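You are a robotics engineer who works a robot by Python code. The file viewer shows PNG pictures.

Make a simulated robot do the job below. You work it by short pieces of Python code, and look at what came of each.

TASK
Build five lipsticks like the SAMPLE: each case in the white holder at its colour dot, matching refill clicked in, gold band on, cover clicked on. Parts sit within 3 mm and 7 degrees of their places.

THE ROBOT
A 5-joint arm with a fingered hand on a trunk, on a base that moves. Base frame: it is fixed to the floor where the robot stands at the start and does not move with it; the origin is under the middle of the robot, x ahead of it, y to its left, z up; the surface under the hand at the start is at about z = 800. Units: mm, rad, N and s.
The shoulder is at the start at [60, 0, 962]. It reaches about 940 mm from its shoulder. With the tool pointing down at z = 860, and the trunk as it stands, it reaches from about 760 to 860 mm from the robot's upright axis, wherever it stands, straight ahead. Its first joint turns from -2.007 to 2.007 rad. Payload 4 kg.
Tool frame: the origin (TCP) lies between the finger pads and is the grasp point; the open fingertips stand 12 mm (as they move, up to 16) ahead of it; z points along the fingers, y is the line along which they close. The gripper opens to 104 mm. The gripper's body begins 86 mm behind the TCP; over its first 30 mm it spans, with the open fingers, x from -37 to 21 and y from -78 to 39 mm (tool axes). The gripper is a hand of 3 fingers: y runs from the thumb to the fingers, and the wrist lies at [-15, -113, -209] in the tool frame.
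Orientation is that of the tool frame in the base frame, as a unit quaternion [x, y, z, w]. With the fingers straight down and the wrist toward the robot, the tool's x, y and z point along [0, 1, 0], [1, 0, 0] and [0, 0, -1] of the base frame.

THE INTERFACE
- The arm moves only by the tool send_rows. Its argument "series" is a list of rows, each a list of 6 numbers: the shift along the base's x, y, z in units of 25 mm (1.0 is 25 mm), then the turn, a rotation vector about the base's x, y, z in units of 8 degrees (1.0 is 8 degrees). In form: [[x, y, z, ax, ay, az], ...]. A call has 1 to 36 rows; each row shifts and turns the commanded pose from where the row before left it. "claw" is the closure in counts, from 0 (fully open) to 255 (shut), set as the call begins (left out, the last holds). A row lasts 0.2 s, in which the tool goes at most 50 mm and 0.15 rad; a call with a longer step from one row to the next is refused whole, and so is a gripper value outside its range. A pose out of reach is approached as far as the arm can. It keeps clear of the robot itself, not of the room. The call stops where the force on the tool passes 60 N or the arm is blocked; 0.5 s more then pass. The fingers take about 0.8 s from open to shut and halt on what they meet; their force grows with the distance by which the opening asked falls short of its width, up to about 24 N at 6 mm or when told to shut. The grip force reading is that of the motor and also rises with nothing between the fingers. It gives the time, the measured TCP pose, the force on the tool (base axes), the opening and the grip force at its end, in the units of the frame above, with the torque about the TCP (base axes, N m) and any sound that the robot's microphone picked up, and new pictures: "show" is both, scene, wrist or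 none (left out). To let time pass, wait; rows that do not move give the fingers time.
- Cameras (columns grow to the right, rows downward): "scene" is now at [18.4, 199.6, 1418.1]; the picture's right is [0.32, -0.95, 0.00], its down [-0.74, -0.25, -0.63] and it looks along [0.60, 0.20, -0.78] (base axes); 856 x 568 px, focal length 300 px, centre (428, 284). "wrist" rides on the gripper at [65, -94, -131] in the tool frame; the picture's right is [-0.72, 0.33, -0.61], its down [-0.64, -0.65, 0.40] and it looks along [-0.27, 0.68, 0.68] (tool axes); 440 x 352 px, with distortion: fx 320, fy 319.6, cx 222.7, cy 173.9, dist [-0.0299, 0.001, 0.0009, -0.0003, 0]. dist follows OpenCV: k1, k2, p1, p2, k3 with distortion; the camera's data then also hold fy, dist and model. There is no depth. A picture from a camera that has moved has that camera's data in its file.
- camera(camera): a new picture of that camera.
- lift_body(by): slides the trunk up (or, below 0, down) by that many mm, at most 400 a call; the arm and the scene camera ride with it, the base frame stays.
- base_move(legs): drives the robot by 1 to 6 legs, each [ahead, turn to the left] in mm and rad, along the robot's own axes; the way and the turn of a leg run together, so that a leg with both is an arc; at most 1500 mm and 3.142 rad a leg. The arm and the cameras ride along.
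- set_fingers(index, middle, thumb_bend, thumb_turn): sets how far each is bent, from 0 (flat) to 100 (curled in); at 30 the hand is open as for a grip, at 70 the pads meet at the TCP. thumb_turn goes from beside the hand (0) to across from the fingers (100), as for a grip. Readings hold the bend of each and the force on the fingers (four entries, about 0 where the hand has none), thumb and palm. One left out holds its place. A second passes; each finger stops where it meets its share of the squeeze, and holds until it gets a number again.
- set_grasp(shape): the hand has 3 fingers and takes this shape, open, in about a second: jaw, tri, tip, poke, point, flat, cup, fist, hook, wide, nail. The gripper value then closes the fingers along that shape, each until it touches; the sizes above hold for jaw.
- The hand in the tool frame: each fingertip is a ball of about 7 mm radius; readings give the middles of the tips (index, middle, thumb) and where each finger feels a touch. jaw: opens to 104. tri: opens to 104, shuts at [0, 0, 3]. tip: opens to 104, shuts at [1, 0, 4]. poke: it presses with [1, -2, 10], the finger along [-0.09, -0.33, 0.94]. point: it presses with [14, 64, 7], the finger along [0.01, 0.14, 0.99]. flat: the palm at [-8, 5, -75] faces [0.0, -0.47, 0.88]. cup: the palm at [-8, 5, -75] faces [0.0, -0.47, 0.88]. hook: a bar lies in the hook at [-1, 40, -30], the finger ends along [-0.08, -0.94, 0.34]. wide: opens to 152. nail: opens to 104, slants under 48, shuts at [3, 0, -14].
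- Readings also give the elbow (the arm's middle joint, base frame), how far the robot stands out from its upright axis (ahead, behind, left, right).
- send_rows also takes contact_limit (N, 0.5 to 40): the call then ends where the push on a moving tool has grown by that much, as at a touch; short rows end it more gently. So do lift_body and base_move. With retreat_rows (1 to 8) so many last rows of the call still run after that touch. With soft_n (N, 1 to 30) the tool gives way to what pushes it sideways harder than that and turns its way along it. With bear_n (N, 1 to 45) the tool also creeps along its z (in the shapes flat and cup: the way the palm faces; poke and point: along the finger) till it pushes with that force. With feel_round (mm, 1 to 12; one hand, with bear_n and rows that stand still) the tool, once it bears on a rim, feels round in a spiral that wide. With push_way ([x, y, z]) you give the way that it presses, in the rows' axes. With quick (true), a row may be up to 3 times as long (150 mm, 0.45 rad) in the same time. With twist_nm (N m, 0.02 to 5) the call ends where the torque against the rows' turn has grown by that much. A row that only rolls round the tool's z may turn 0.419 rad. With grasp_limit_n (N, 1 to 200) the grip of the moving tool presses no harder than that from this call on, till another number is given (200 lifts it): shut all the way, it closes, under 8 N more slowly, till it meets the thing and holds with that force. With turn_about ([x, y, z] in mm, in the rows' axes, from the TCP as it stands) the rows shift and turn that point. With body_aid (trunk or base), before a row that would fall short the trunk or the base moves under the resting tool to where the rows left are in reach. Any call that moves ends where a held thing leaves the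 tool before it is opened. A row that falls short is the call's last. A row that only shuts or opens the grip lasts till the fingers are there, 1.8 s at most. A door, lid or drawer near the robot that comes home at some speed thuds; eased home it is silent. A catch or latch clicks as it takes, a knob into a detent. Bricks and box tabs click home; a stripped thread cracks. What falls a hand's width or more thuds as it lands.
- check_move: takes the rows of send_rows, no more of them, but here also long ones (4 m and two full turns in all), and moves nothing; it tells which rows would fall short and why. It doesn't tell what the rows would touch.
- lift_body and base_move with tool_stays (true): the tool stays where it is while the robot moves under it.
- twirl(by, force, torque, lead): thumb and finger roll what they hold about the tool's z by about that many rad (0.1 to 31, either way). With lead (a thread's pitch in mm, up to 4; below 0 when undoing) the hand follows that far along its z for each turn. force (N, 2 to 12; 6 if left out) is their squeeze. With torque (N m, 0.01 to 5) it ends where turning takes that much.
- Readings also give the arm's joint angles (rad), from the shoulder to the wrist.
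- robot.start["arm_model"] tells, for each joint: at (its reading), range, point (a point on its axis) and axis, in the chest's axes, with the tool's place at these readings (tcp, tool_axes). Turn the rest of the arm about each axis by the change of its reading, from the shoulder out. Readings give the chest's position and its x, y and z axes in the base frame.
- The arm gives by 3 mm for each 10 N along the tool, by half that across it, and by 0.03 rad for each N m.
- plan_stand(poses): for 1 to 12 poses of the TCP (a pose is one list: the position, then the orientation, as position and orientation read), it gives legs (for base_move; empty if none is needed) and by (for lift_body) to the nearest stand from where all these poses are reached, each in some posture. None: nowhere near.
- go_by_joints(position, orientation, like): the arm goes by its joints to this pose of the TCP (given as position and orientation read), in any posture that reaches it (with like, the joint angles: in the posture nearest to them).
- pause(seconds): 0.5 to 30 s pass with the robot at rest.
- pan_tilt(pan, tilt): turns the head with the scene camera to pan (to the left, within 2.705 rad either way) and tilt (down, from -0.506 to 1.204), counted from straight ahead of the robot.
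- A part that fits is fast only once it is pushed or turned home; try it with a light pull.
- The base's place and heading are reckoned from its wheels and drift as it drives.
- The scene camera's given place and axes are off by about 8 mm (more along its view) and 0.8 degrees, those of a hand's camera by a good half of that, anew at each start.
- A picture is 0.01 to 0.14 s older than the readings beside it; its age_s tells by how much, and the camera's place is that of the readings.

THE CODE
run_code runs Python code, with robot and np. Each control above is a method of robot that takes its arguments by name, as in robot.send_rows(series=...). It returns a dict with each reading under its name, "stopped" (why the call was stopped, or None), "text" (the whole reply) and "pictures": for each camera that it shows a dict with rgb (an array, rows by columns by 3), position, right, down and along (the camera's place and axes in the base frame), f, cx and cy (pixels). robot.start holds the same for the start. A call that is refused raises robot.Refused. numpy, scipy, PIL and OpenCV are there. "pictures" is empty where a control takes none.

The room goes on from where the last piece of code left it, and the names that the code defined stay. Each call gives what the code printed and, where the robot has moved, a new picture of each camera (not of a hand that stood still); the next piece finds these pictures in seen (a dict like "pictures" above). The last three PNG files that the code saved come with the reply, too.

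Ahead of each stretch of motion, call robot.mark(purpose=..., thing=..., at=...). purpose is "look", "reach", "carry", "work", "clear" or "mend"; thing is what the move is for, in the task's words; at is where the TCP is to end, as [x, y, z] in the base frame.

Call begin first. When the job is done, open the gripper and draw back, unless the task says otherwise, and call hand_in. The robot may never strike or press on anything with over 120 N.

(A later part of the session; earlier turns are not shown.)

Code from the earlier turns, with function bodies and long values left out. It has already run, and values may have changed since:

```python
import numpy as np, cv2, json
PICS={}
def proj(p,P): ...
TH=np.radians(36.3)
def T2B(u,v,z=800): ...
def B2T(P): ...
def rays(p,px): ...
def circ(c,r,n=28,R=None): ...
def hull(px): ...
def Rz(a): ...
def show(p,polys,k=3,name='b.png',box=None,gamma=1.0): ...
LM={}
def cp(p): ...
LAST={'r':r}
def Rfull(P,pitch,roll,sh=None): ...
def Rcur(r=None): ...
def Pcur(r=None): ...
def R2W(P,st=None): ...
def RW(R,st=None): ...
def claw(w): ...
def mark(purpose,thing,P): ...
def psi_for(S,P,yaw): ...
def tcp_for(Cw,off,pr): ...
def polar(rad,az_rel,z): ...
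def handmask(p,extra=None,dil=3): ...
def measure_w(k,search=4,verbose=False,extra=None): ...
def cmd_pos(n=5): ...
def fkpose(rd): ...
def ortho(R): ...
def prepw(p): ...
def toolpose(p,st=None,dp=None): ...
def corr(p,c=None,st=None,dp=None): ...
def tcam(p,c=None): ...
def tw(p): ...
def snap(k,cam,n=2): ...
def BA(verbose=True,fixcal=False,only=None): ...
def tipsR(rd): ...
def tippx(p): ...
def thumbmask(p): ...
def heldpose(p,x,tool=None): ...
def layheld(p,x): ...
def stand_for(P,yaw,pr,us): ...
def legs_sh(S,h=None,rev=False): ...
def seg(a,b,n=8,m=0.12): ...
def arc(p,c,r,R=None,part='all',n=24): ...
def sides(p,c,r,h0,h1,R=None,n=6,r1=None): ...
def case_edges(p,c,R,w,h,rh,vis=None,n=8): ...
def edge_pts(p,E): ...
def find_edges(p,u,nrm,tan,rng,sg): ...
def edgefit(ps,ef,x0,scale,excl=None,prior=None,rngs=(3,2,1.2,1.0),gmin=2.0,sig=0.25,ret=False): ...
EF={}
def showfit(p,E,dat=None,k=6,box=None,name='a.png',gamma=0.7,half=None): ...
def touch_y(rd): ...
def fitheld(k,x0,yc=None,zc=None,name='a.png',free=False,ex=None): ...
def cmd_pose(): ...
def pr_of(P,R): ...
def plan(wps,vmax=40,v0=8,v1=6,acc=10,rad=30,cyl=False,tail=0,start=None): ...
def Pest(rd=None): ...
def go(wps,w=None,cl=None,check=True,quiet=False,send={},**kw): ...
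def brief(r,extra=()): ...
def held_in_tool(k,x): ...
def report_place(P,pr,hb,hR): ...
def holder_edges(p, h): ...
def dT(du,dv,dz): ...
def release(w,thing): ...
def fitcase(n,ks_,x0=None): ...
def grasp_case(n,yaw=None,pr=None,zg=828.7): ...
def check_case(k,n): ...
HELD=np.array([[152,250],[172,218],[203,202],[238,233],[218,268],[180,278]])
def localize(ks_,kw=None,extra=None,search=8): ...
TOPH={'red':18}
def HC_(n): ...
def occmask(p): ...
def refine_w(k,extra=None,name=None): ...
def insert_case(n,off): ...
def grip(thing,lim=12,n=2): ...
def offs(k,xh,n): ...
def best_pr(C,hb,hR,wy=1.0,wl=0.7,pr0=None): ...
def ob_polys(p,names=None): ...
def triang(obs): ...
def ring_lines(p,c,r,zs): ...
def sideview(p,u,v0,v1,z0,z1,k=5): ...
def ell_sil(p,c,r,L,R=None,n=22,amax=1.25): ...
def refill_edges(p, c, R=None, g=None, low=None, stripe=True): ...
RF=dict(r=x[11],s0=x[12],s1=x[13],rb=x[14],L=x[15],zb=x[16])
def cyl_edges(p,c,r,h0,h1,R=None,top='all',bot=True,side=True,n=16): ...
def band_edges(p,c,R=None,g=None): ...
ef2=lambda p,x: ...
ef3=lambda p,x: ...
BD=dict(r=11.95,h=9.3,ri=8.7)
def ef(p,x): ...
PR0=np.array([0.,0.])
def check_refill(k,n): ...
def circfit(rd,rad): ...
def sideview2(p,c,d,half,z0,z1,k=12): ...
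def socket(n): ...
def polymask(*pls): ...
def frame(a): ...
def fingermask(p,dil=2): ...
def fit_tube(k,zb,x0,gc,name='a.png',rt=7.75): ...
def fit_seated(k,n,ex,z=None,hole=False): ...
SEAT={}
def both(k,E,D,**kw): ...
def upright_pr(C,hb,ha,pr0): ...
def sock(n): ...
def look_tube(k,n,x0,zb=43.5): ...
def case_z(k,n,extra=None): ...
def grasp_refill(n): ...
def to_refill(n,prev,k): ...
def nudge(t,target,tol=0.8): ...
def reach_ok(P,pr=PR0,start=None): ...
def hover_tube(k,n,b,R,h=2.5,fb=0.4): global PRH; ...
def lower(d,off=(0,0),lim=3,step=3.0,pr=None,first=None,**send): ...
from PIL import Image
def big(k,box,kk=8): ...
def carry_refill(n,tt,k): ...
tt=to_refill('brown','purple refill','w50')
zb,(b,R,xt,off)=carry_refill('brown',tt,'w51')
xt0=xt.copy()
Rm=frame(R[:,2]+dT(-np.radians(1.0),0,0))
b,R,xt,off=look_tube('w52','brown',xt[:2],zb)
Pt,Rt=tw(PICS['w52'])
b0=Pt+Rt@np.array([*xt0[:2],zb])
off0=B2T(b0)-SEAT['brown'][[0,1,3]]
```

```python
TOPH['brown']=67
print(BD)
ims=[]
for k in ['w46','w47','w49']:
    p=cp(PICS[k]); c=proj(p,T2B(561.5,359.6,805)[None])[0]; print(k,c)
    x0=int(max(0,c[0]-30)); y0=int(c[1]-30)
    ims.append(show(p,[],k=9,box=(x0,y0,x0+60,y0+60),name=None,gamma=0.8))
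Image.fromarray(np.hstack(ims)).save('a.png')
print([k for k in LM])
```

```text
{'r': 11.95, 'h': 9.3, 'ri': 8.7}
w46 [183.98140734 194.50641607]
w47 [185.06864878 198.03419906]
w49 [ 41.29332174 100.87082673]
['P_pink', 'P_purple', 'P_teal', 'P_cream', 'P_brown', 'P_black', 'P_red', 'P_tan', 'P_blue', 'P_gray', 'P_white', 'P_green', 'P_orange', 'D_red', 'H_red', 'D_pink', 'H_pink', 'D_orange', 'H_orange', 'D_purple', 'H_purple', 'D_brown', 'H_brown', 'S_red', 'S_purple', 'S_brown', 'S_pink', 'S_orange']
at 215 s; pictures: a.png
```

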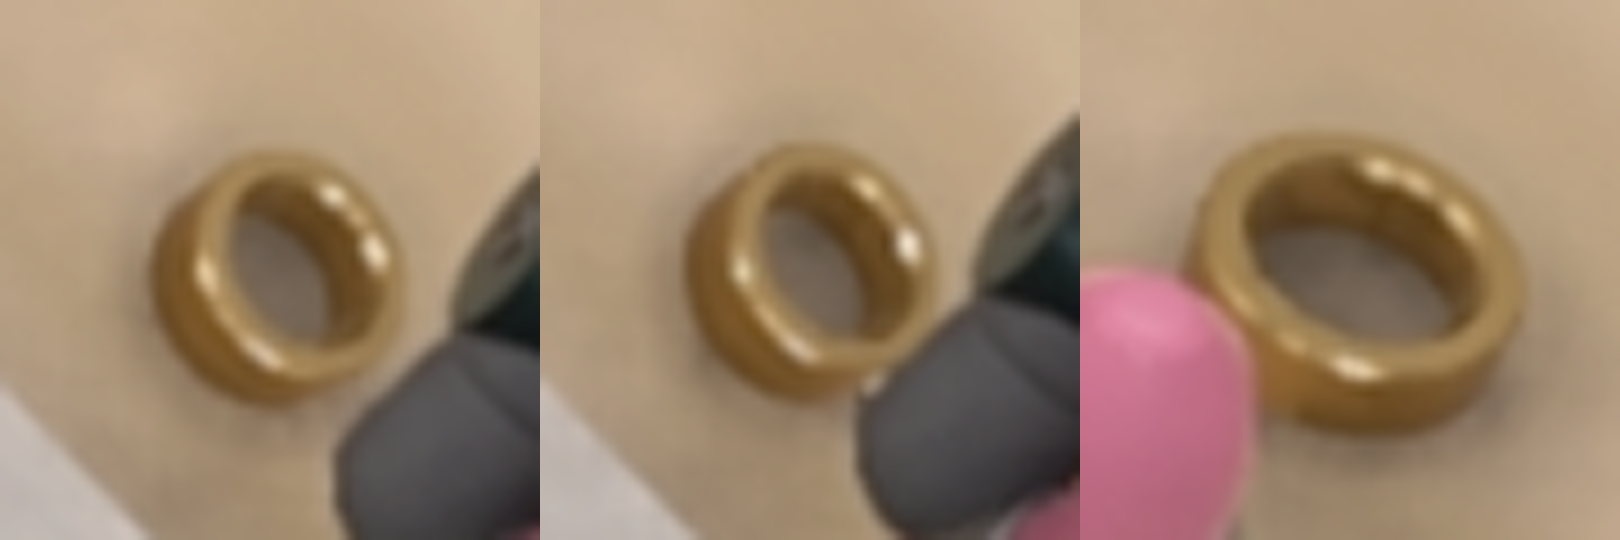

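```python
ks=['w46','w47','w49']; ps=[cp(PICS[k]) for k in ks]
exs=[fingermask(p) for p in ps]
hs=cv2.cvtColor(np.clip(ps[2]['rgb'],0,255).astype(np.uint8),cv2.COLOR_RGB2HSV)
exs[2]=exs[2]|cv2.dilate(((hs[...,0]>150)&(hs[...,1]>60)).astype(np.uint8),np.ones((5,5),np.uint8)).astype(bool)
def ef(p,x):
    g=dict(r=x[2],h=x[3],ri=x[4]); c=T2B(x[0],x[1],x[5])
    return band_edges(p,c,None,g)+[arc(p,c+[0,0,g['h']],g['ri'],None,'far',10)]
x=edgefit(ps,ef,[561.5,359.6,11.95,9.3,8.6,800],[1,1,.3,.5,.3,.5],exs,lambda x:np.array([(x[5]-800)/0.5]))
print(x.round(2),EF['sd'].round(2),EF['n'],EF['rms'])
Image.fromarray(np.hstack([showfit(p,ef(p,x),d,k=9,half=28,name=None) for p,d in zip(ps,EF['dat'])])).save('a.png')
BN=T2B(x[0],x[1],800)
```

```text
[561.73 359.66  12.12   8.36   8.47 800.07] [0.13 0.03 0.04 0.12 0.04 0.18] 152 0.19224576499265755
at 215 s; pictures: a.png
```

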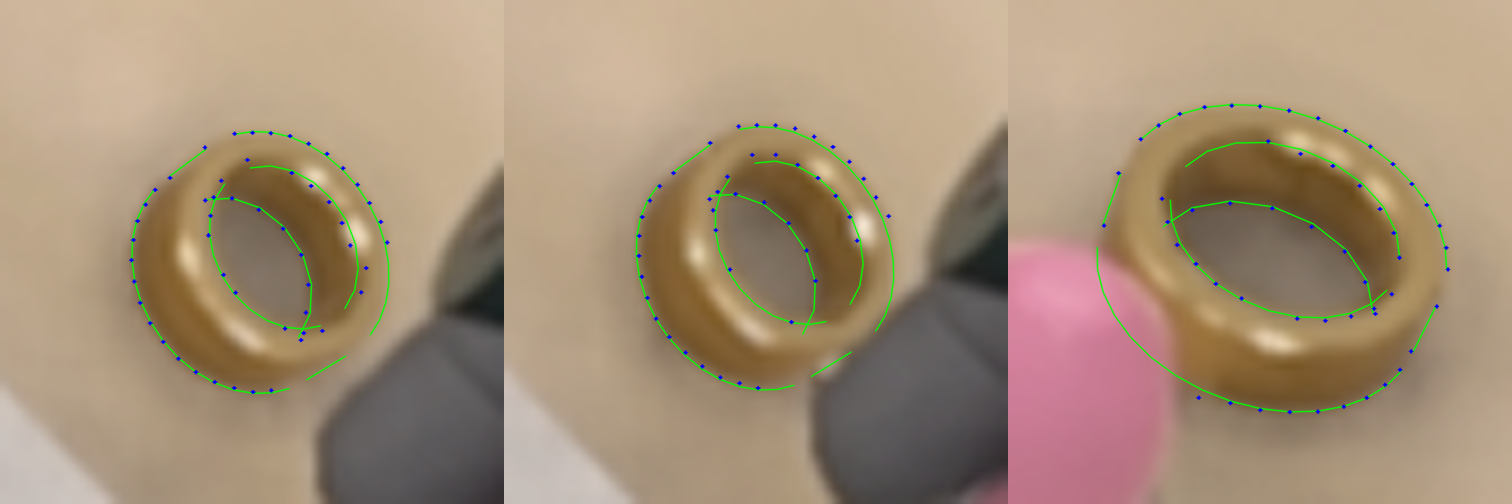

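```python
BD.update(r=12.1,h=8.4,ri=8.47)
p=cp(PICS['w50']); Pt,Rt=tw(p)
print(PICS['w50']['rd']['fingertips'],PICS['w50']['rd']['gripper_width'])
def tool_ray_at_x(p,px,x):
    Pt,Rt=tw(p); o=(p['position']-Pt)@Rt; d=rays(p,np.array([px],float))[0]@Rt
    return o+d*(x-o[0])/d[0]
for px in [(180,284),(205,298),(222,300),(245,307),(270,298),(300,283),(330,265),(349,252),(360,280),(385,320),(412,351)]:
    print(px,[tool_ray_at_x(p,px,x)[1:].round(0).tolist() for x in (10,0,-10)])
# lipstick outlines in tool frame at the band grasp
G=tcp_for(BN,[-1.5,0.8,11.7],PR0); Rg=RW(Rfull(G,*PR0)[0]); Gw=R2W(G)
pol=[]
for n in ['red','pink','orange']:
    s=sock(n)
    for z,r_ in [(28,8),(36,6.3),(44,4.5),(48,1)]:
        X=(circ(s+[0,0,z],r_)-Gw)@Rg
        pol.append(proj(p,Pt+X@Rt.T))
    print(n,((s+[0,0,48]-Gw)@Rg).round(1))
im=show(p,pol,k=3,name='a.png',gamma=0.6)
for k,v in PICS.items():
    if k[0]=='w' and v['rd'].get('shape')=='jaw': print(k,v['rd']['gripper_width'],v['rd']['fingertips'])
```

```text
[[6.7, 21.5, 3.5], [-11.0, 22.6, 4.1], [0.5, -23.4, 3.2]] 31.6
(180, 284) [[-43.0, -20.0], [-32.0, 2.0], [-22.0, 24.0]]
(205, 298) [[-53.0, -44.0], [-44.0, -26.0], [-36.0, -8.0]]
(222, 300) [[-55.0, -55.0], [-47.0, -39.0], [-39.0, -23.0]]
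(245, 307) [[-59.0, -67.0], [-51.0, -54.0], [-44.0, -40.0]]
(270, 298) [[-57.0, -76.0], [-50.0, -65.0], [-42.0, -53.0]]
(300, 283) [[-55.0, -86.0], [-47.0, -76.0], [-39.0, -66.0]]
(330, 265) [[-52.0, -94.0], [-43.0, -86.0], [-35.0, -78.0]]
(349, 252) [[-49.0, -99.0], [-40.0, -92.0], [-31.0, -84.0]]
(360, 280) [[-57.0, -102.0], [-50.0, -95.0], [-42.0, -89.0]]
(385, 320) [[-66.0, -107.0], [-61.0, -102.0], [-55.0, -96.0]]
(412, 351) [[-72.0, -112.0], [-67.0, -107.0], [-63.0, -102.0]]
red [ 53.2 -60.9 -75.4]
pink [ -2.  -70.4 -75.4]
orange [-57.4 -79.2 -75.4]
w0 103.8 [[6.2, 58.2, 3.1], [-10.8, 59.0, 3.7], [0.6, -59.3, 2.0]]
w1 103.8 [[6.2, 58.2, 3.1], [-10.8, 59.0, 3.7], [0.6, -59.3, 2.0]]
w2 36.4 [[5.9, 25.8, 3.5], [-10.7, 25.4, 4.2], [0.4, -26.3, 2.8]]
w6 18.3 [[5.8, 14.8, 4.0], [-11.1, 15.6, 4.4], [-0.9, -19.8, 3.2]]
w7 16.7 [[6.4, 15.1, 5.2], [-12.0, 15.3, 3.8], [-0.9, -19.8, 3.2]]
w8 17.5 [[6.1, 14.9, 4.5], [-11.8, 13.6, 4.0], [0.1, -19.8, 2.2]]
w9 17.5 [[6.1, 14.9, 4.5], [-11.8, 13.6, 4.0], [-1.3, -19.9, 2.5]]
w10 17.5 [[5.8, 14.0, 3.4], [-11.8, 13.6, 4.0], [-1.3, -19.9, 2.5]]
w11 41.4 [[5.7, 29.4, 4.0], [-10.9, 29.3, 4.0], [-0.3, -29.4, 2.4]]
w12 20.4 [[6.2, 17.5, 4.7], [-11.0, 16.7, 3.8], [-0.4, -19.8, 2.7]]
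w13 19.4 [[6.3, 15.6, 4.0], [-11.0, 16.7, 3.8], [0.0, -18.1, 2.5]]
w14 18.7 [[6.3, 15.6, 4.0], [-11.4, 15.4, 4.1], [-0.5, -19.6, 3.4]]
w15 19.5 [[6.3, 15.6, 4.0], [-11.4, 15.4, 4.1], [1.6, -18.5, 3.1]]
w16 41.1 [[6.0, 27.8, 3.6], [-11.5, 28.0, 4.2], [0.3, -29.2, 3.2]]
w17 21.0 [[6.5, 16.9, 4.2], [-10.7, 17.8, 3.9], [-0.9, -18.0, 2.7]]
w18 19.6 [[5.0, 15.6, 3.4], [-10.1, 17.6, 3.0], [0.1, -18.6, 3.0]]
w19 19.6 [[5.0, 15.6, 3.4], [-10.1, 17.6, 3.0], [0.1, -18.6, 3.0]]
w20 41.0 [[6.6, 28.6, 3.8], [-11.0, 27.7, 4.1], [-0.4, -28.7, 3.3]]
w21 41.0 [[6.6, 28.6, 3.8], [-11.0, 27.7, 4.1], [-0.4, -28.7, 3.3]]
w22 17.0 [[5.6, 14.0, 4.9], [-11.0, 14.9, 3.7], [0.2, -20.6, 3.0]]
w23 16.9 [[5.2, 13.5, 4.8], [-11.0, 14.9, 3.7], [0.2, -20.6, 3.0]]
w24 16.9 [[5.2, 13.5, 4.8], [-11.0, 14.9, 3.7], [0.2, -20.6, 3.0]]
w25 41.7 [[5.9, 28.0, 3.9], [-10.9, 28.3, 4.0], [-0.5, -29.2, 3.0]]
w29 95.8 [[6.0, 55.8, 4.2], [-11.2, 50.0, 5.2], [2.0, -53.4, 4.3]]
w30 38.2 [[5.8, 27.4, 3.7], [-11.3, 25.9, 3.6], [-0.1, -26.8, 3.8]]
w31 19.5 [[6.0, 16.2, 4.1], [-10.7, 15.7, 3.8], [0.1, -19.4, 3.2]]
w32 18.5 [[6.0, 16.2, 4.1], [-10.2, 16.4, 3.9], [0.1, -19.4, 3.2]]
w33 18.3 [[6.0, 16.2, 4.1], [-9.0, 14.9, 4.0], [0.8, -18.8, 3.0]]
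w34 29.4 [[6.5, 22.4, 3.7], [-10.7, 22.7, 4.8], [-0.4, -22.4, 2.9]]
w35 8.5 [[5.9, 7.9, 2.7], [-12.2, 13.4, 3.5], [1.7, -9.8, 2.1]]
w36 6.3 [[6.1, 5.9, 2.3], [-12.2, 13.4, 3.5], [0.2, -9.9, 2.7]]
w37 6.3 [[6.1, 5.9, 2.3], [-12.2, 13.4, 3.5], [0.2, -9.9, 2.7]]
w38 7.5 [[6.0, 4.5, 2.1], [-12.2, 13.4, 3.5], [0.1, -8.8, 1.9]]
w39 7.9 [[5.9, 6.0, 1.7], [-12.2, 13.4, 3.5], [-0.7, -10.1, 2.3]]
w40 29.2 [[6.5, 21.8, 4.5], [-10.5, 22.2, 5.0], [-0.5, -22.8, 3.1]]
w41 7.9 [[5.2, 13.3, 4.4], [-12.0, 9.1, 3.8], [0.2, -10.1, 2.0]]
w42 8.1 [[6.1, 11.5, 3.4], [-12.0, 9.1, 3.8], [-1.2, -10.1, 1.4]]
w43 8.4 [[6.1, 11.5, 3.4], [-12.1, 9.5, 4.6], [-1.6, -10.4, 1.9]]
w44 8.3 [[6.1, 11.5, 3.4], [-12.1, 9.5, 4.6], [-1.6, -10.4, 1.9]]
w45 30.0 [[6.3, 21.8, 4.2], [-11.1, 22.3, 4.3], [-0.5, -22.8, 2.7]]
w46 8.6 [[4.9, 9.3, 3.8], [-11.5, 11.2, 2.9], [0.4, -10.8, 2.2]]
w47 8.5 [[4.9, 9.3, 3.8], [-11.5, 11.2, 2.9], [0.4, -10.8, 2.2]]
w48 30.1 [[6.2, 22.0, 4.3], [-11.2, 22.5, 4.1], [-0.1, -23.5, 3.2]]
w49 8.0 [[6.0, 10.8, 3.7], [-10.3, 10.5, 4.0], [-0.3, -10.8, 1.7]]
w50 31.6 [[6.7, 21.5, 3.5], [-11.0, 22.6, 4.1], [0.5, -23.4, 3.2]]
w51 8.8 [[6.2, 6.2, 3.9], [-11.0, 10.5, 4.2], [-0.3, -13.4, 2.0]]
w52 8.9 [[6.2, 6.2, 3.9], [-11.0, 10.5, 4.2], [-0.3, -13.4, 2.0]]
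at 215 s; pictures: a.png
```

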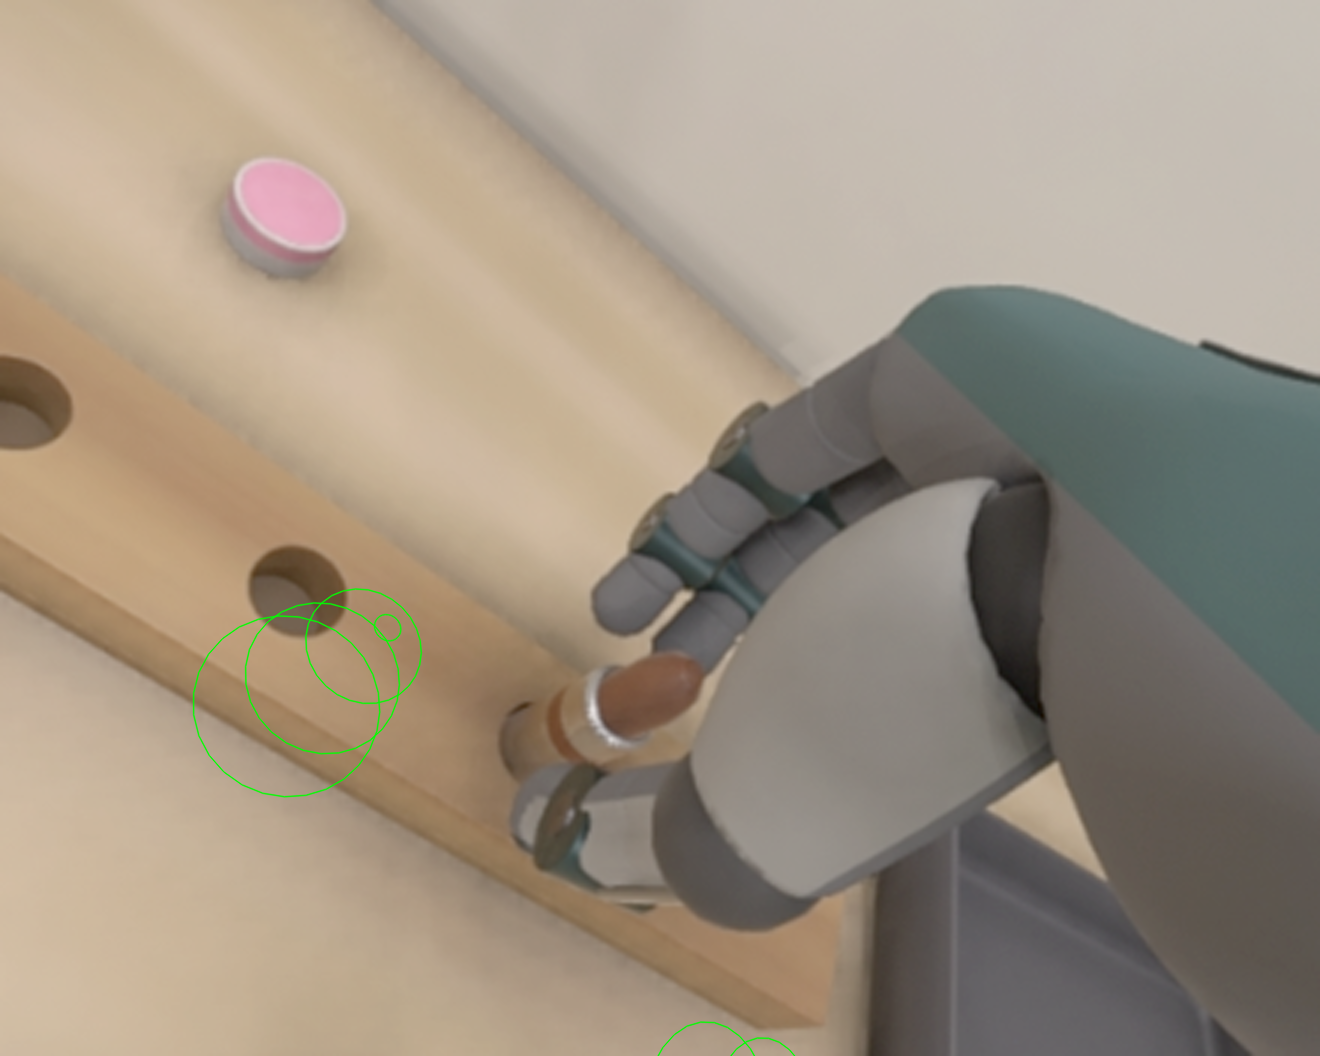

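```python
PRB=np.radians([1.5,0.0])
def band_grasp_pose(B,h=0.0,pr=None): return tcp_for(B+[0,0,h],[-1.8,0.3,11.0],PRB if pr is None else pr)
def band_E(p,c,R=None):
    R=np.eye(3) if R is None else R
    return band_edges(p,c,R)+[arc(p,c+R[:,2]*BD['h'],BD['ri'],R,'far',8)]
def check_band(k,B,name='a.png'):
    p=cp(PICS[k]); Pt,Rt=tw(p); c=B2T(B)
    ef=lambda p,x:band_E(p,T2B(*x))
    x=edgefit([p],ef,c,[1,1,1],[thumbmask(PICS[k])|idxmask(p)],lambda x:np.array([(x[2]-c[2])/0.3]),rngs=(5,3,2,1.2,1))
    t=(T2B(*x)-Pt)@Rt; print('band',(x-c).round(2),'n',EF['n'],round(EF['rms'],2),'bottom in tool',t.round(2)); showfit(p,ef(p,x),EF['dat'][0],k=8,half=50,name=name); return t
def idxmask(p):
    c=tippx(p); m=np.zeros((352,440),np.uint8); f=lambda q:tuple(int(round(a)) for a in q)
    cv2.circle(m,f(c[0]),14,1,-1); cv2.line(m,f(c[0]),f(c[0]+[50,-55]),1,28); cv2.circle(m,f(c[1]),13,1,-1); cv2.line(m,f(c[1]),f(c[1]+[50,-45]),1,26)
    return m>0
G=band_grasp_pose(BN,3.0)
release(36,'brown refill')
mark('reach','gold band',G-[0,0,3])
P0=cmd_pos(3).mean(0)
r=go([(P0+[0,0,52],None),(np.r_[G[:2],P0[2]+52],PRB),(G,PRB)],w=38,rad=[20,34],v0=6,vmax=36,v1=2,acc=6)
snap('w53','wrist',4); tb=check_band('w53',BN)
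```

```text
t 215.7 stop None T [494.7 183.8 861.9] F [-0.03, 0.24, 1.69] w 34.9 g 0.0 finger forces: [0.0, 0.0, 0.0, 0.0, 0.0, 0.1]
t 219.2 stop None T [560.  362.1 813.9] F [0.6, -0.4, 0.2] w 37.2 g 0.2
   rows 15 err uvz [-0.8  0.8 -0.1] pr [1.37 0.43] yaw 9.69
band [-0.19  0.27  0.33] n 55 0.19 bottom in tool [-2.44  1.1  13.35]
at 219 s; pictures: scene, wrist, a.png
```

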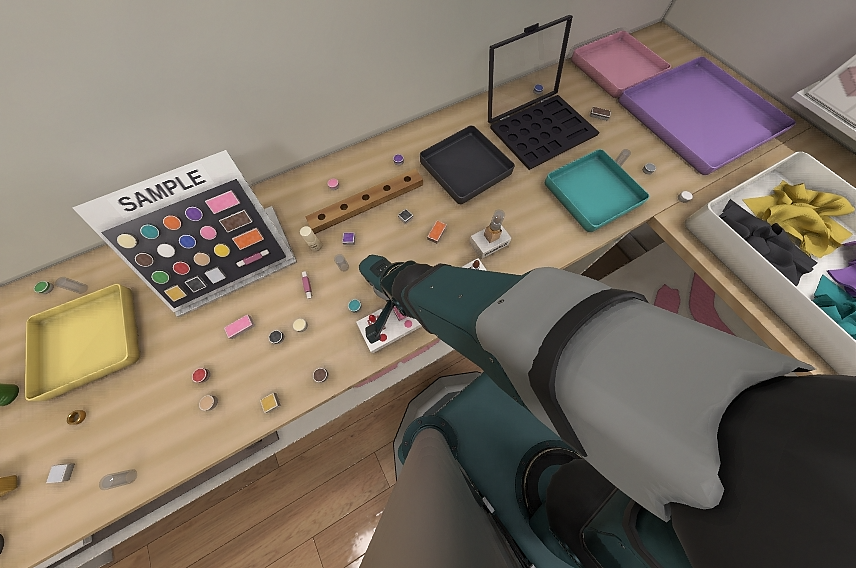

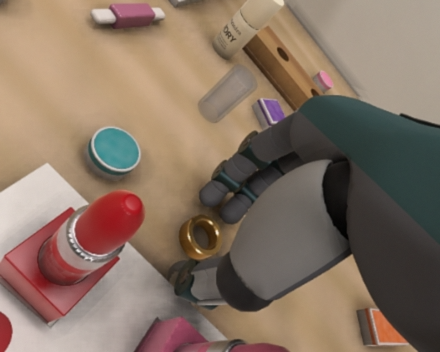

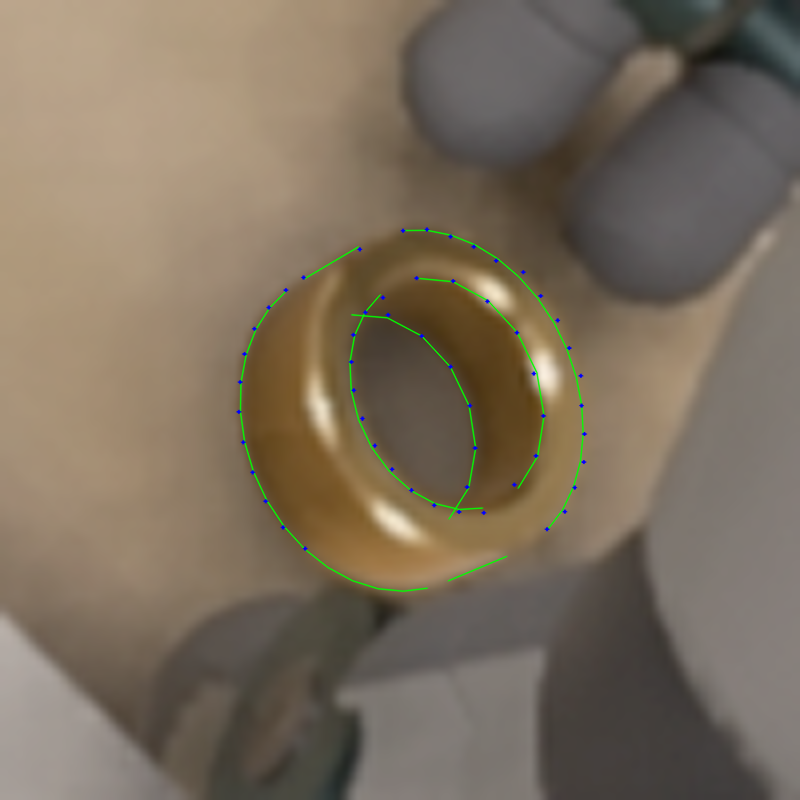

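```python
def down_to(t,target=(-1.8,0.3),zt=10.5,lim=2.0):
    d=np.array([t[0]-target[0],t[1]-target[1],t[2]-zt]); P=cmd_pos(3).mean(0)+Rcur()@d
    return go([(P,None)],v0=2,v1=1.5,vmax=3,acc=1,send=dict(contact_limit=lim))
r=down_to(tb+[0,0,0.2])
r=grip('gold band',12,3); gc,e=circfit(r,11.9); print(gc.round(1),e.round(2))
snap('w54','wrist',4); tb=check_band('w54',BN)
```

```text
t 220.2 stop stopped in row 2: the force on the tool changed by as much as was asked; the commanded pose now lies on the row's line, as far along as the tool got T [560.6 362.7 813. ] F [0.0, 0.4, 0.6] w 37.2 g 0.1
   > touch: [-, -, [4.0, -29.7, 11.8]]
   > stopped in row 2: the force on the tool changed by as much as was asked; the commanded pose now lies on the row's line, as far along as the tool got
   rows 2 err uvz [-1.5  1.7  2.4] pr [1.22 0.65] yaw 9.58
t 221.7 stop None T [560.3 362.5 812.7] F [0.2, 0.05, 0.99] w 15.5 g 8.9 finger forces: [6.6, 3.8, 0.0, 0.0, 9.2, 0.0] fingertips: [[5.6, 14.3, 3.6], [-10.4, 15.4, 3.7], [-0.2, -16.0, 3.6]]
   > touch: [[2.8, 10.3, 4.0], [-7.5, 12.4, 4.2], [-0.1, -11.3, 2.8]]
[-3.9  0.5] [-0.01  0.52  0.51]
band [ 0.67 -0.8  -0.1 ] n 17 0.14 bottom in tool [-3.92  1.18 12.69]
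at 222 s; pictures: scene, wrist, a.png
```

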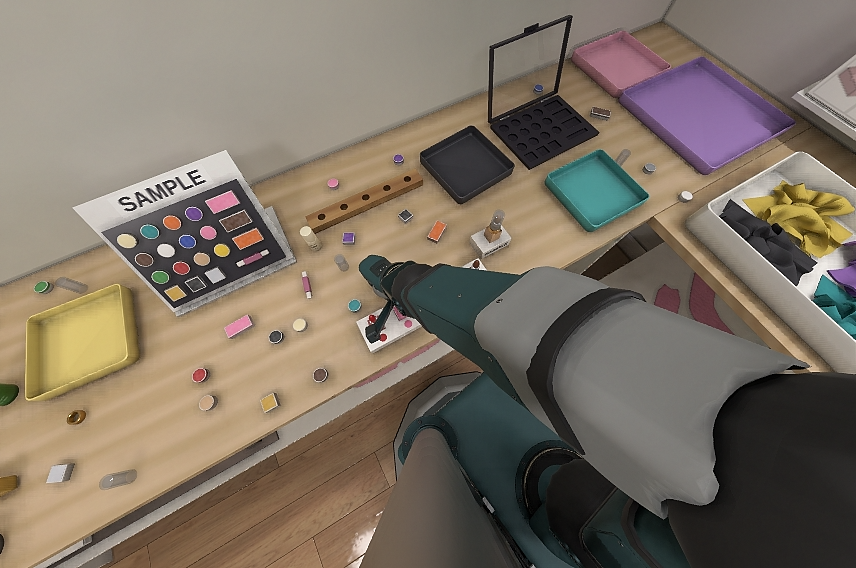

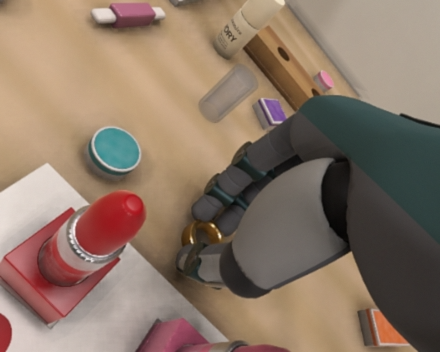

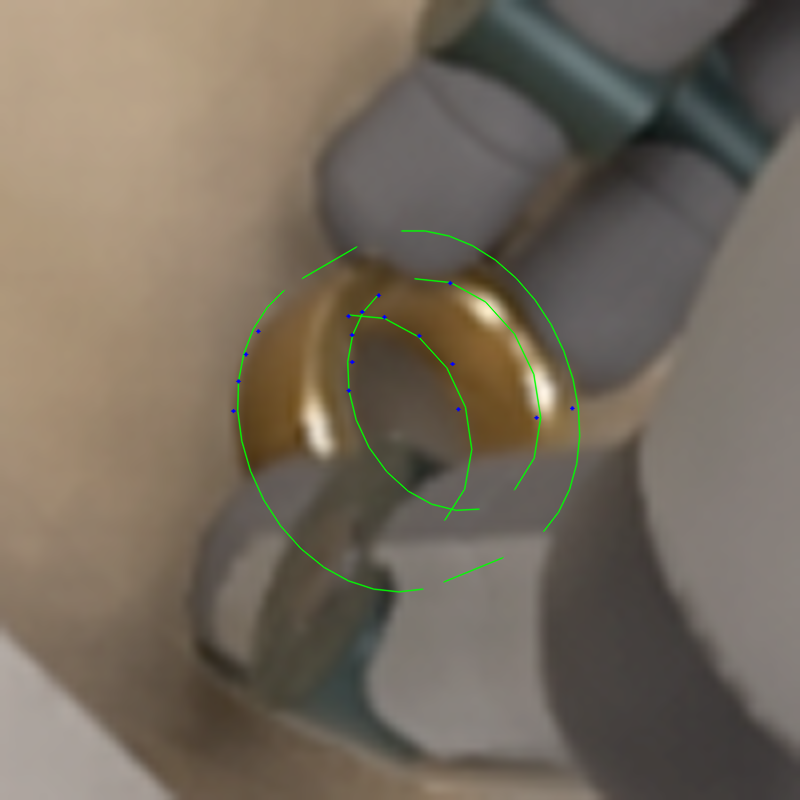

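```python
p=cp(PICS['w52']); SEAT['purple']=fit_seated('w52','purple',fingermask(p)|polymask(hull(proj(p,np.vstack([circ(sock('purple'),9),circ(sock('purple')+[0,0,48],9)])))))[0]
hbB=np.array([-3.9,1.0,12.6]); prB=np.radians([1.3,0.5])
G=tcp_for(sock('purple')+[0,0,49],hbB,prB)
mark('carry','gold band',G-[0,0,49])
P0=cmd_pos(3).mean(0)
r=go([(np.r_[P0[:2],G[2]+14],prB),(G+[0,0,14],prB),(G,prB)],rad=[30,12],v0=4,acc=6,vmax=34,v1=2)
print(r['finger forces'],circfit(r,11.9))
snap('w55','wrist',4); refine_w('w55',HELD)
p=cp(PICS['w55']); show(p,[],k=8,box=(120,190,250,300),name='a.png',gamma=0.7);
```

```text
purple case off pocket [0.43 0.7 ] yaw -1.0 z 839.13 n 33 0.18
t 224.6 stop None T [490.4 240.1 900.7] F [0.1, 0.0, -0.1] w 13.9 g 11.8
   > touch: [[4.1, 10.5, 4.5], [-7.8, 11.6, 3.9], [0.3, -10.3, 2.7]]
   rows 13 err uvz [-1.   0.2  0.1] pr [1.58 0.51] yaw -6.79
[8.3, 4.1, 0.0, 0.1, 11.4, 0.1] (array([-2.93201589,  0.94244623]), array([-0.03424754, -0.18331439, -0.20220004]))
dp [ 1.12 -0.24  0.03 -0.   -0.02 -0.02] n 81 med 0.08
at 225 s; pictures: scene, wrist, a.png
```

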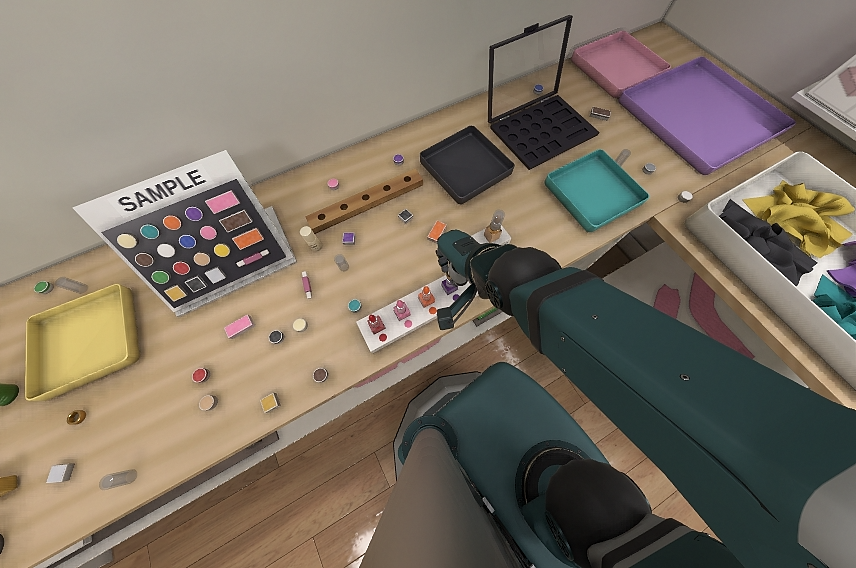

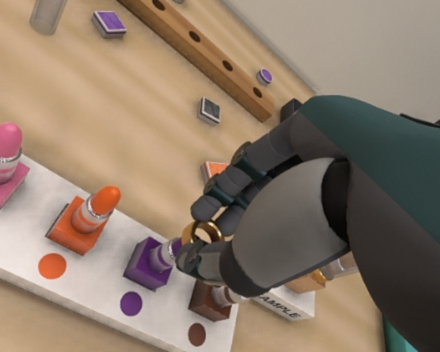

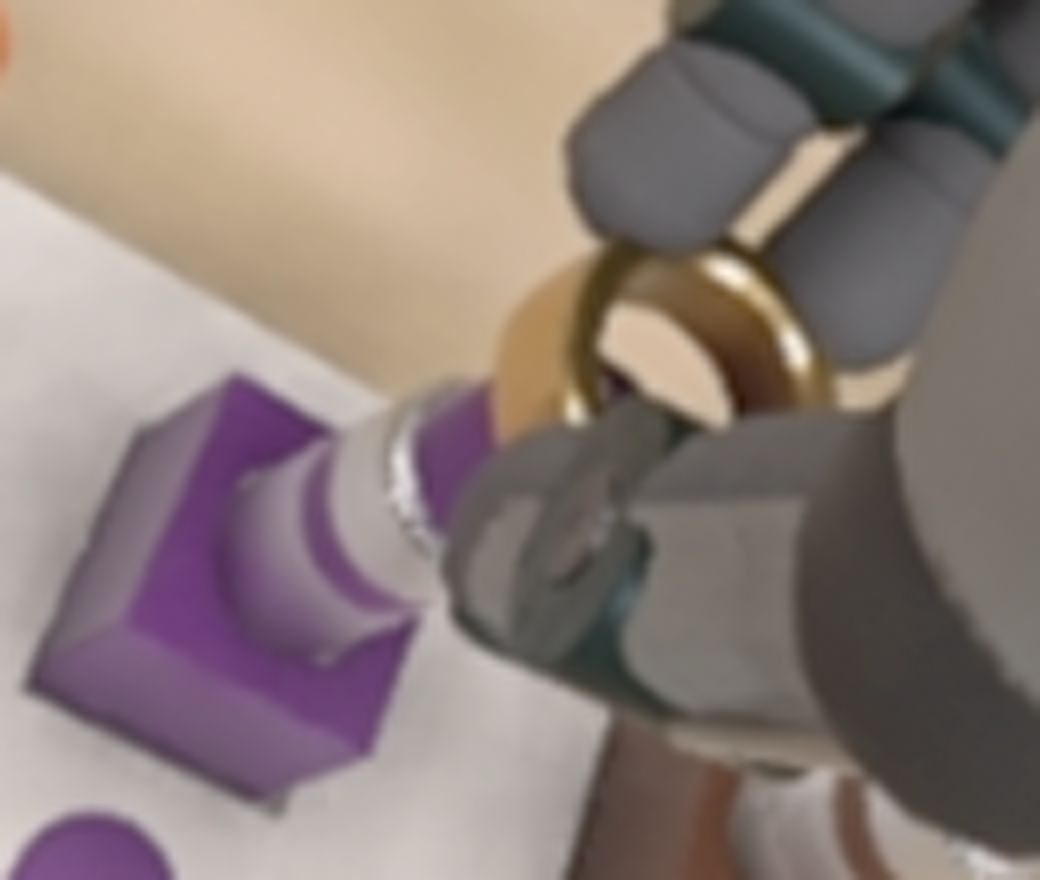

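```python
print(RF)
def tightmask(p):
    c=tippx(p); m=np.zeros((352,440),np.uint8); f=lambda q:tuple(int(round(a)) for a in q)
    cv2.circle(m,f(c[0]),13,1,-1); cv2.line(m,f(c[0]),f(c[0]+[50,-55]),1,26); cv2.circle(m,f(c[1]),12,1,-1); cv2.line(m,f(c[1]),f(c[1]+[50,-45]),1,25)
    d=c[2]-TP55
    pl=np.array([[174,262],[176,251],[182,244],[193,242],[199,238],[207,241],[231,240],[236,222],[270,240],[260,310],[205,285],[186,274],[176,268]],float)+d
    cv2.fillPoly(m,[np.round(pl).astype(np.int32)],1); return m>0
TP55=tippx(cp(PICS['w55']))[2]
def fit_band_hand(k,x0,zs=0.4,ts=3.0,ex=None):
    p=cp(PICS[k]); Pt,Rt=tw(p)
    def pose(x):
        a=Rt@np.array([np.radians(x[3]),np.radians(x[4]),-1.0]); return Pt+Rt@x[:3],frame(a)
    ef=lambda p,x:band_E(p,*pose(x))
    m=tightmask(p) if ex is None else tightmask(p)|ex
    x=edgefit([p],ef,x0,[1,1,1,3,3],[m],lambda x:np.r_[(x[2]-x0[2])/zs,(x[3:]-x0[3:])/ts],rngs=(3,2,1.2,1),gmin=3)
    b,R=pose(x); print('band in tool',x.round(2),'sd',EF['sd'].round(2),'n',EF['n'],round(EF['rms'],2),'lean u,v',np.degrees((Rz(-TH)@R)[:2,2]).round(2))
    return b,R,x,ef(p,x),EF['dat'][0]
def fit_lip(k,n,ex):
    p=cp(PICS[k])
    mt=cv2.dilate(polymask(hull(proj(p,np.vstack([circ(sock(n),8),circ(sock(n)+[0,0,30],8)])))).astype(np.uint8),np.ones((3,3),np.uint8))>0
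    xs,E2,D2=fit_seated(k,n,ex|mt); SEAT[n]=xs
    c0=np.array([xs[0],xs[1],xs[3]+TT])
    def ef(p,x):
        c=T2B(*x); a=np.array([0,0,1.]); g=RF
        return [arc(p,c,g['rb'],None,'near',8),arc(p,c+a*g['s0'],g['r'],None,'near',10),arc(p,c+a*g['s1'],g['r'],None,'near',10)]+sides(p,c,g['r'],-22,-1,None,8)
    x=edgefit([p],ef,c0,[1,1,1],[ex],lambda x:np.r_[(x[:2]-c0[:2])/0.5,(x[2]-c0[2])/0.6],rngs=(3,2,1.2,1))
    print('tube top - case',(x-xs[[0,1,3]]).round(2),'n',EF['n'],round(EF['rms'],2))
    return x,xs,[E2,ef(p,x)],[D2,EF['dat'][0]]
TT=28.0
def look_band(k,n,x0,new=True):
    if new: snap(k,'wrist',4); refine_w(k,HELD)
    b,R,xb,E1,D1=fit_band_hand(k,x0); p=cp(PICS[k])
    ex=tightmask(p)|(cv2.dilate(polymask(hull(proj(p,np.vstack([circ(b,12.1),circ(b+R[:,2]*8.4,12.1)])))).astype(np.uint8),np.ones((3,3),np.uint8))>0)
    xt,xs,E,D=fit_lip(k,n,ex); both(k,[E1]+E,[D1]+D,half=55,k=8) if False else showfit(p,sum([E1]+E,[]),tuple(np.concatenate([d[i] for d in [D1]+D]) for i in range(3)),k=8,half=58)
    off=B2T(b)-np.r_[(xt[:2]+xs[:2])/2,xs[3]]; print('band - axis, above case',off.round(2)); return b,R,xb,off
b,R,xb,off=look_band('w55','purple',np.array([-3.2,1.0,12.6,0.5,1.3]),new=False)
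```

```text
{'r': np.float64(7.848115884232626), 's0': np.float64(-13.919857277664972), 's1': np.float64(-9.209103036149283), 'rb': 6.05, 'L': np.float64(11.674645291943918), 'zb': np.float64(8.636952262030388)}
band in tool [-4.64  0.35 12.72  2.32  1.59] sd [0.17 0.28 0.37 0.59 0.87] n 21 0.17 lean u,v [0.2  2.09]
purple case off pocket [0.94 0.52] yaw -1.3 z 838.94 n 34 0.16
tube top - case [-0.17  0.1  28.44] n 34 0.12
band - axis, above case [-1.09 -1.13 49.18]
at 225 s; pictures: a.png
```

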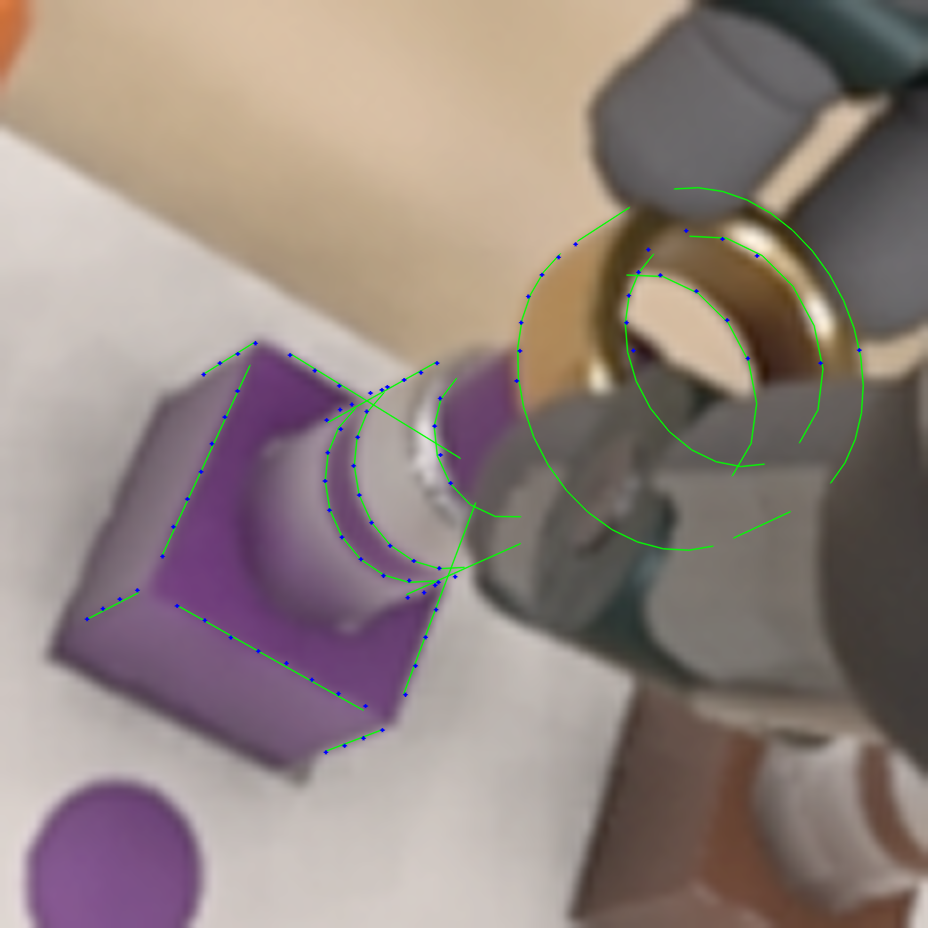

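```python
mark('carry','gold band',Pcur()-[0,0,49])
dz=lower(off[2]-30.5,off[:2],lim=2.5,step=4,first=3)
b,R,xb,off=look_band('w56','purple',xb)
```

```text
t 226.5 stop None T [492.3 240.6 882.4] F [0.1, -0.1, -0.2] w 14.0 g 12.0
   > touch: [[3.3, 9.2, 4.4], [-7.3, 12.1, 4.2], [0.2, -9.8, 3.2]]
   rows 8 err uvz [-0.1 -0.1  0.7] pr [1.63 0.54] yaw -6.63
went down 18.5 fingers [8.2, 4.3, 0.1, 0.1, 11.5, 0.0]
dp [ 0.64 -0.77 -0.38 -0.02 -0.01  0.  ] n 79 med 0.07
band in tool [-4.8   0.27 12.66  3.2   3.  ] sd [0.17 0.3  0.38 0.65 1.08] n 17 0.07 lean u,v [1.71 2.68]
purple case off pocket [1.04 0.48] yaw -1.3 z 838.9 n 31 0.18
tube top - case [ 0.18  0.02 28.18] n 11 0.18
band - axis, above case [-0.31 -0.42 30.43]
at 227 s; pictures: scene, wrist, a.png
```

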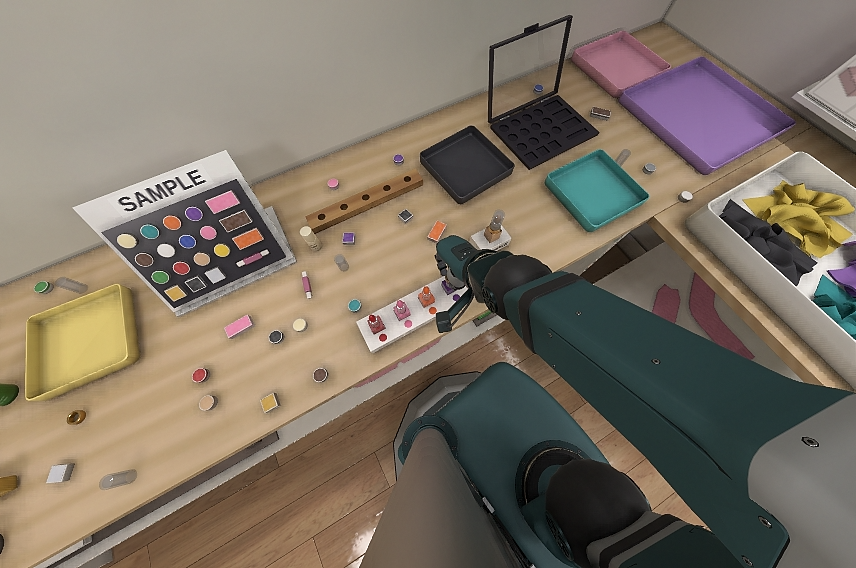

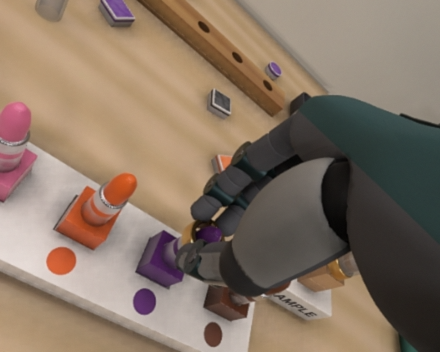

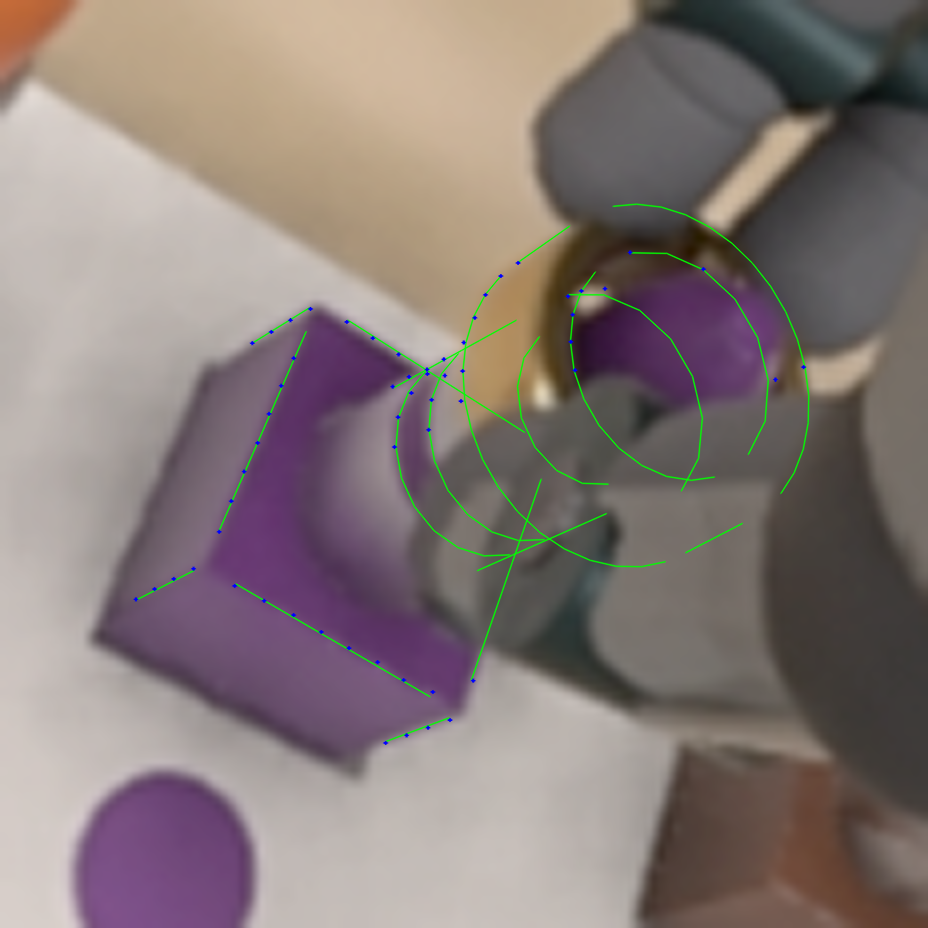

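```python
dz=lower(off[2]+1.5,off[:2]*0.7,lim=3,step=3.5,first=1.0)
print(LAST['r']['text'][-250:])
b,R,xb2,off=look_band('w57','purple',xb)
```

```text
t 229.7 stop stopped in row 12: the force on the tool changed by as much as was asked; the commanded pose now lies on the row's line, as far along as the tool got T [492.4 241.2 852. ] F [-0.5, 0.1, 2.4] w 14.1 g 11.6
   > touch: [[4.2, 9.0, 4.5], [-7.9, 12.4, 3.6], [-0.8, -10.5, 3.3]]
   > stopped in row 12: the force on the tool changed by as much as was asked; the commanded pose now lies on the row's line, as far along as the tool got
   rows 12 err uvz [-0.3  0.3  2. ] pr [1.58 0.14] yaw -6.12
went down 29.4 fingers [8.7, 5.2, 0.0, 0.0, 12.5, 0.0]
: [[0.7358, -0.6772, 0.0], [0.6772, 0.7358, 0.0], [0.0, 0.0001, 1.0]]
head pan, tilt: [0.899, 1.199]
stopped in row 12: the force on the tool changed by as much as was asked; the commanded pose now lies on the row's line, as far along as the tool got
dp [ 0.65 -0.56 -0.51  0.01  0.   -0.04] n 78 med 0.09
band in tool [-4.56  0.57 12.52  1.36  1.77] sd [0.17 0.29 0.39 0.66 0.83] n 17 0.1 lean u,v [0.33 1.14]
purple case off pocket [0.36 0.64] yaw 0.0 z 838.85 n 11 0.06
tube top - case [ 0.01 -0.   28.01] n 1 0.0
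band - axis, above case [ 0.92 -0.05  0.24]
at 230 s; pictures: scene, wrist, a.png
```

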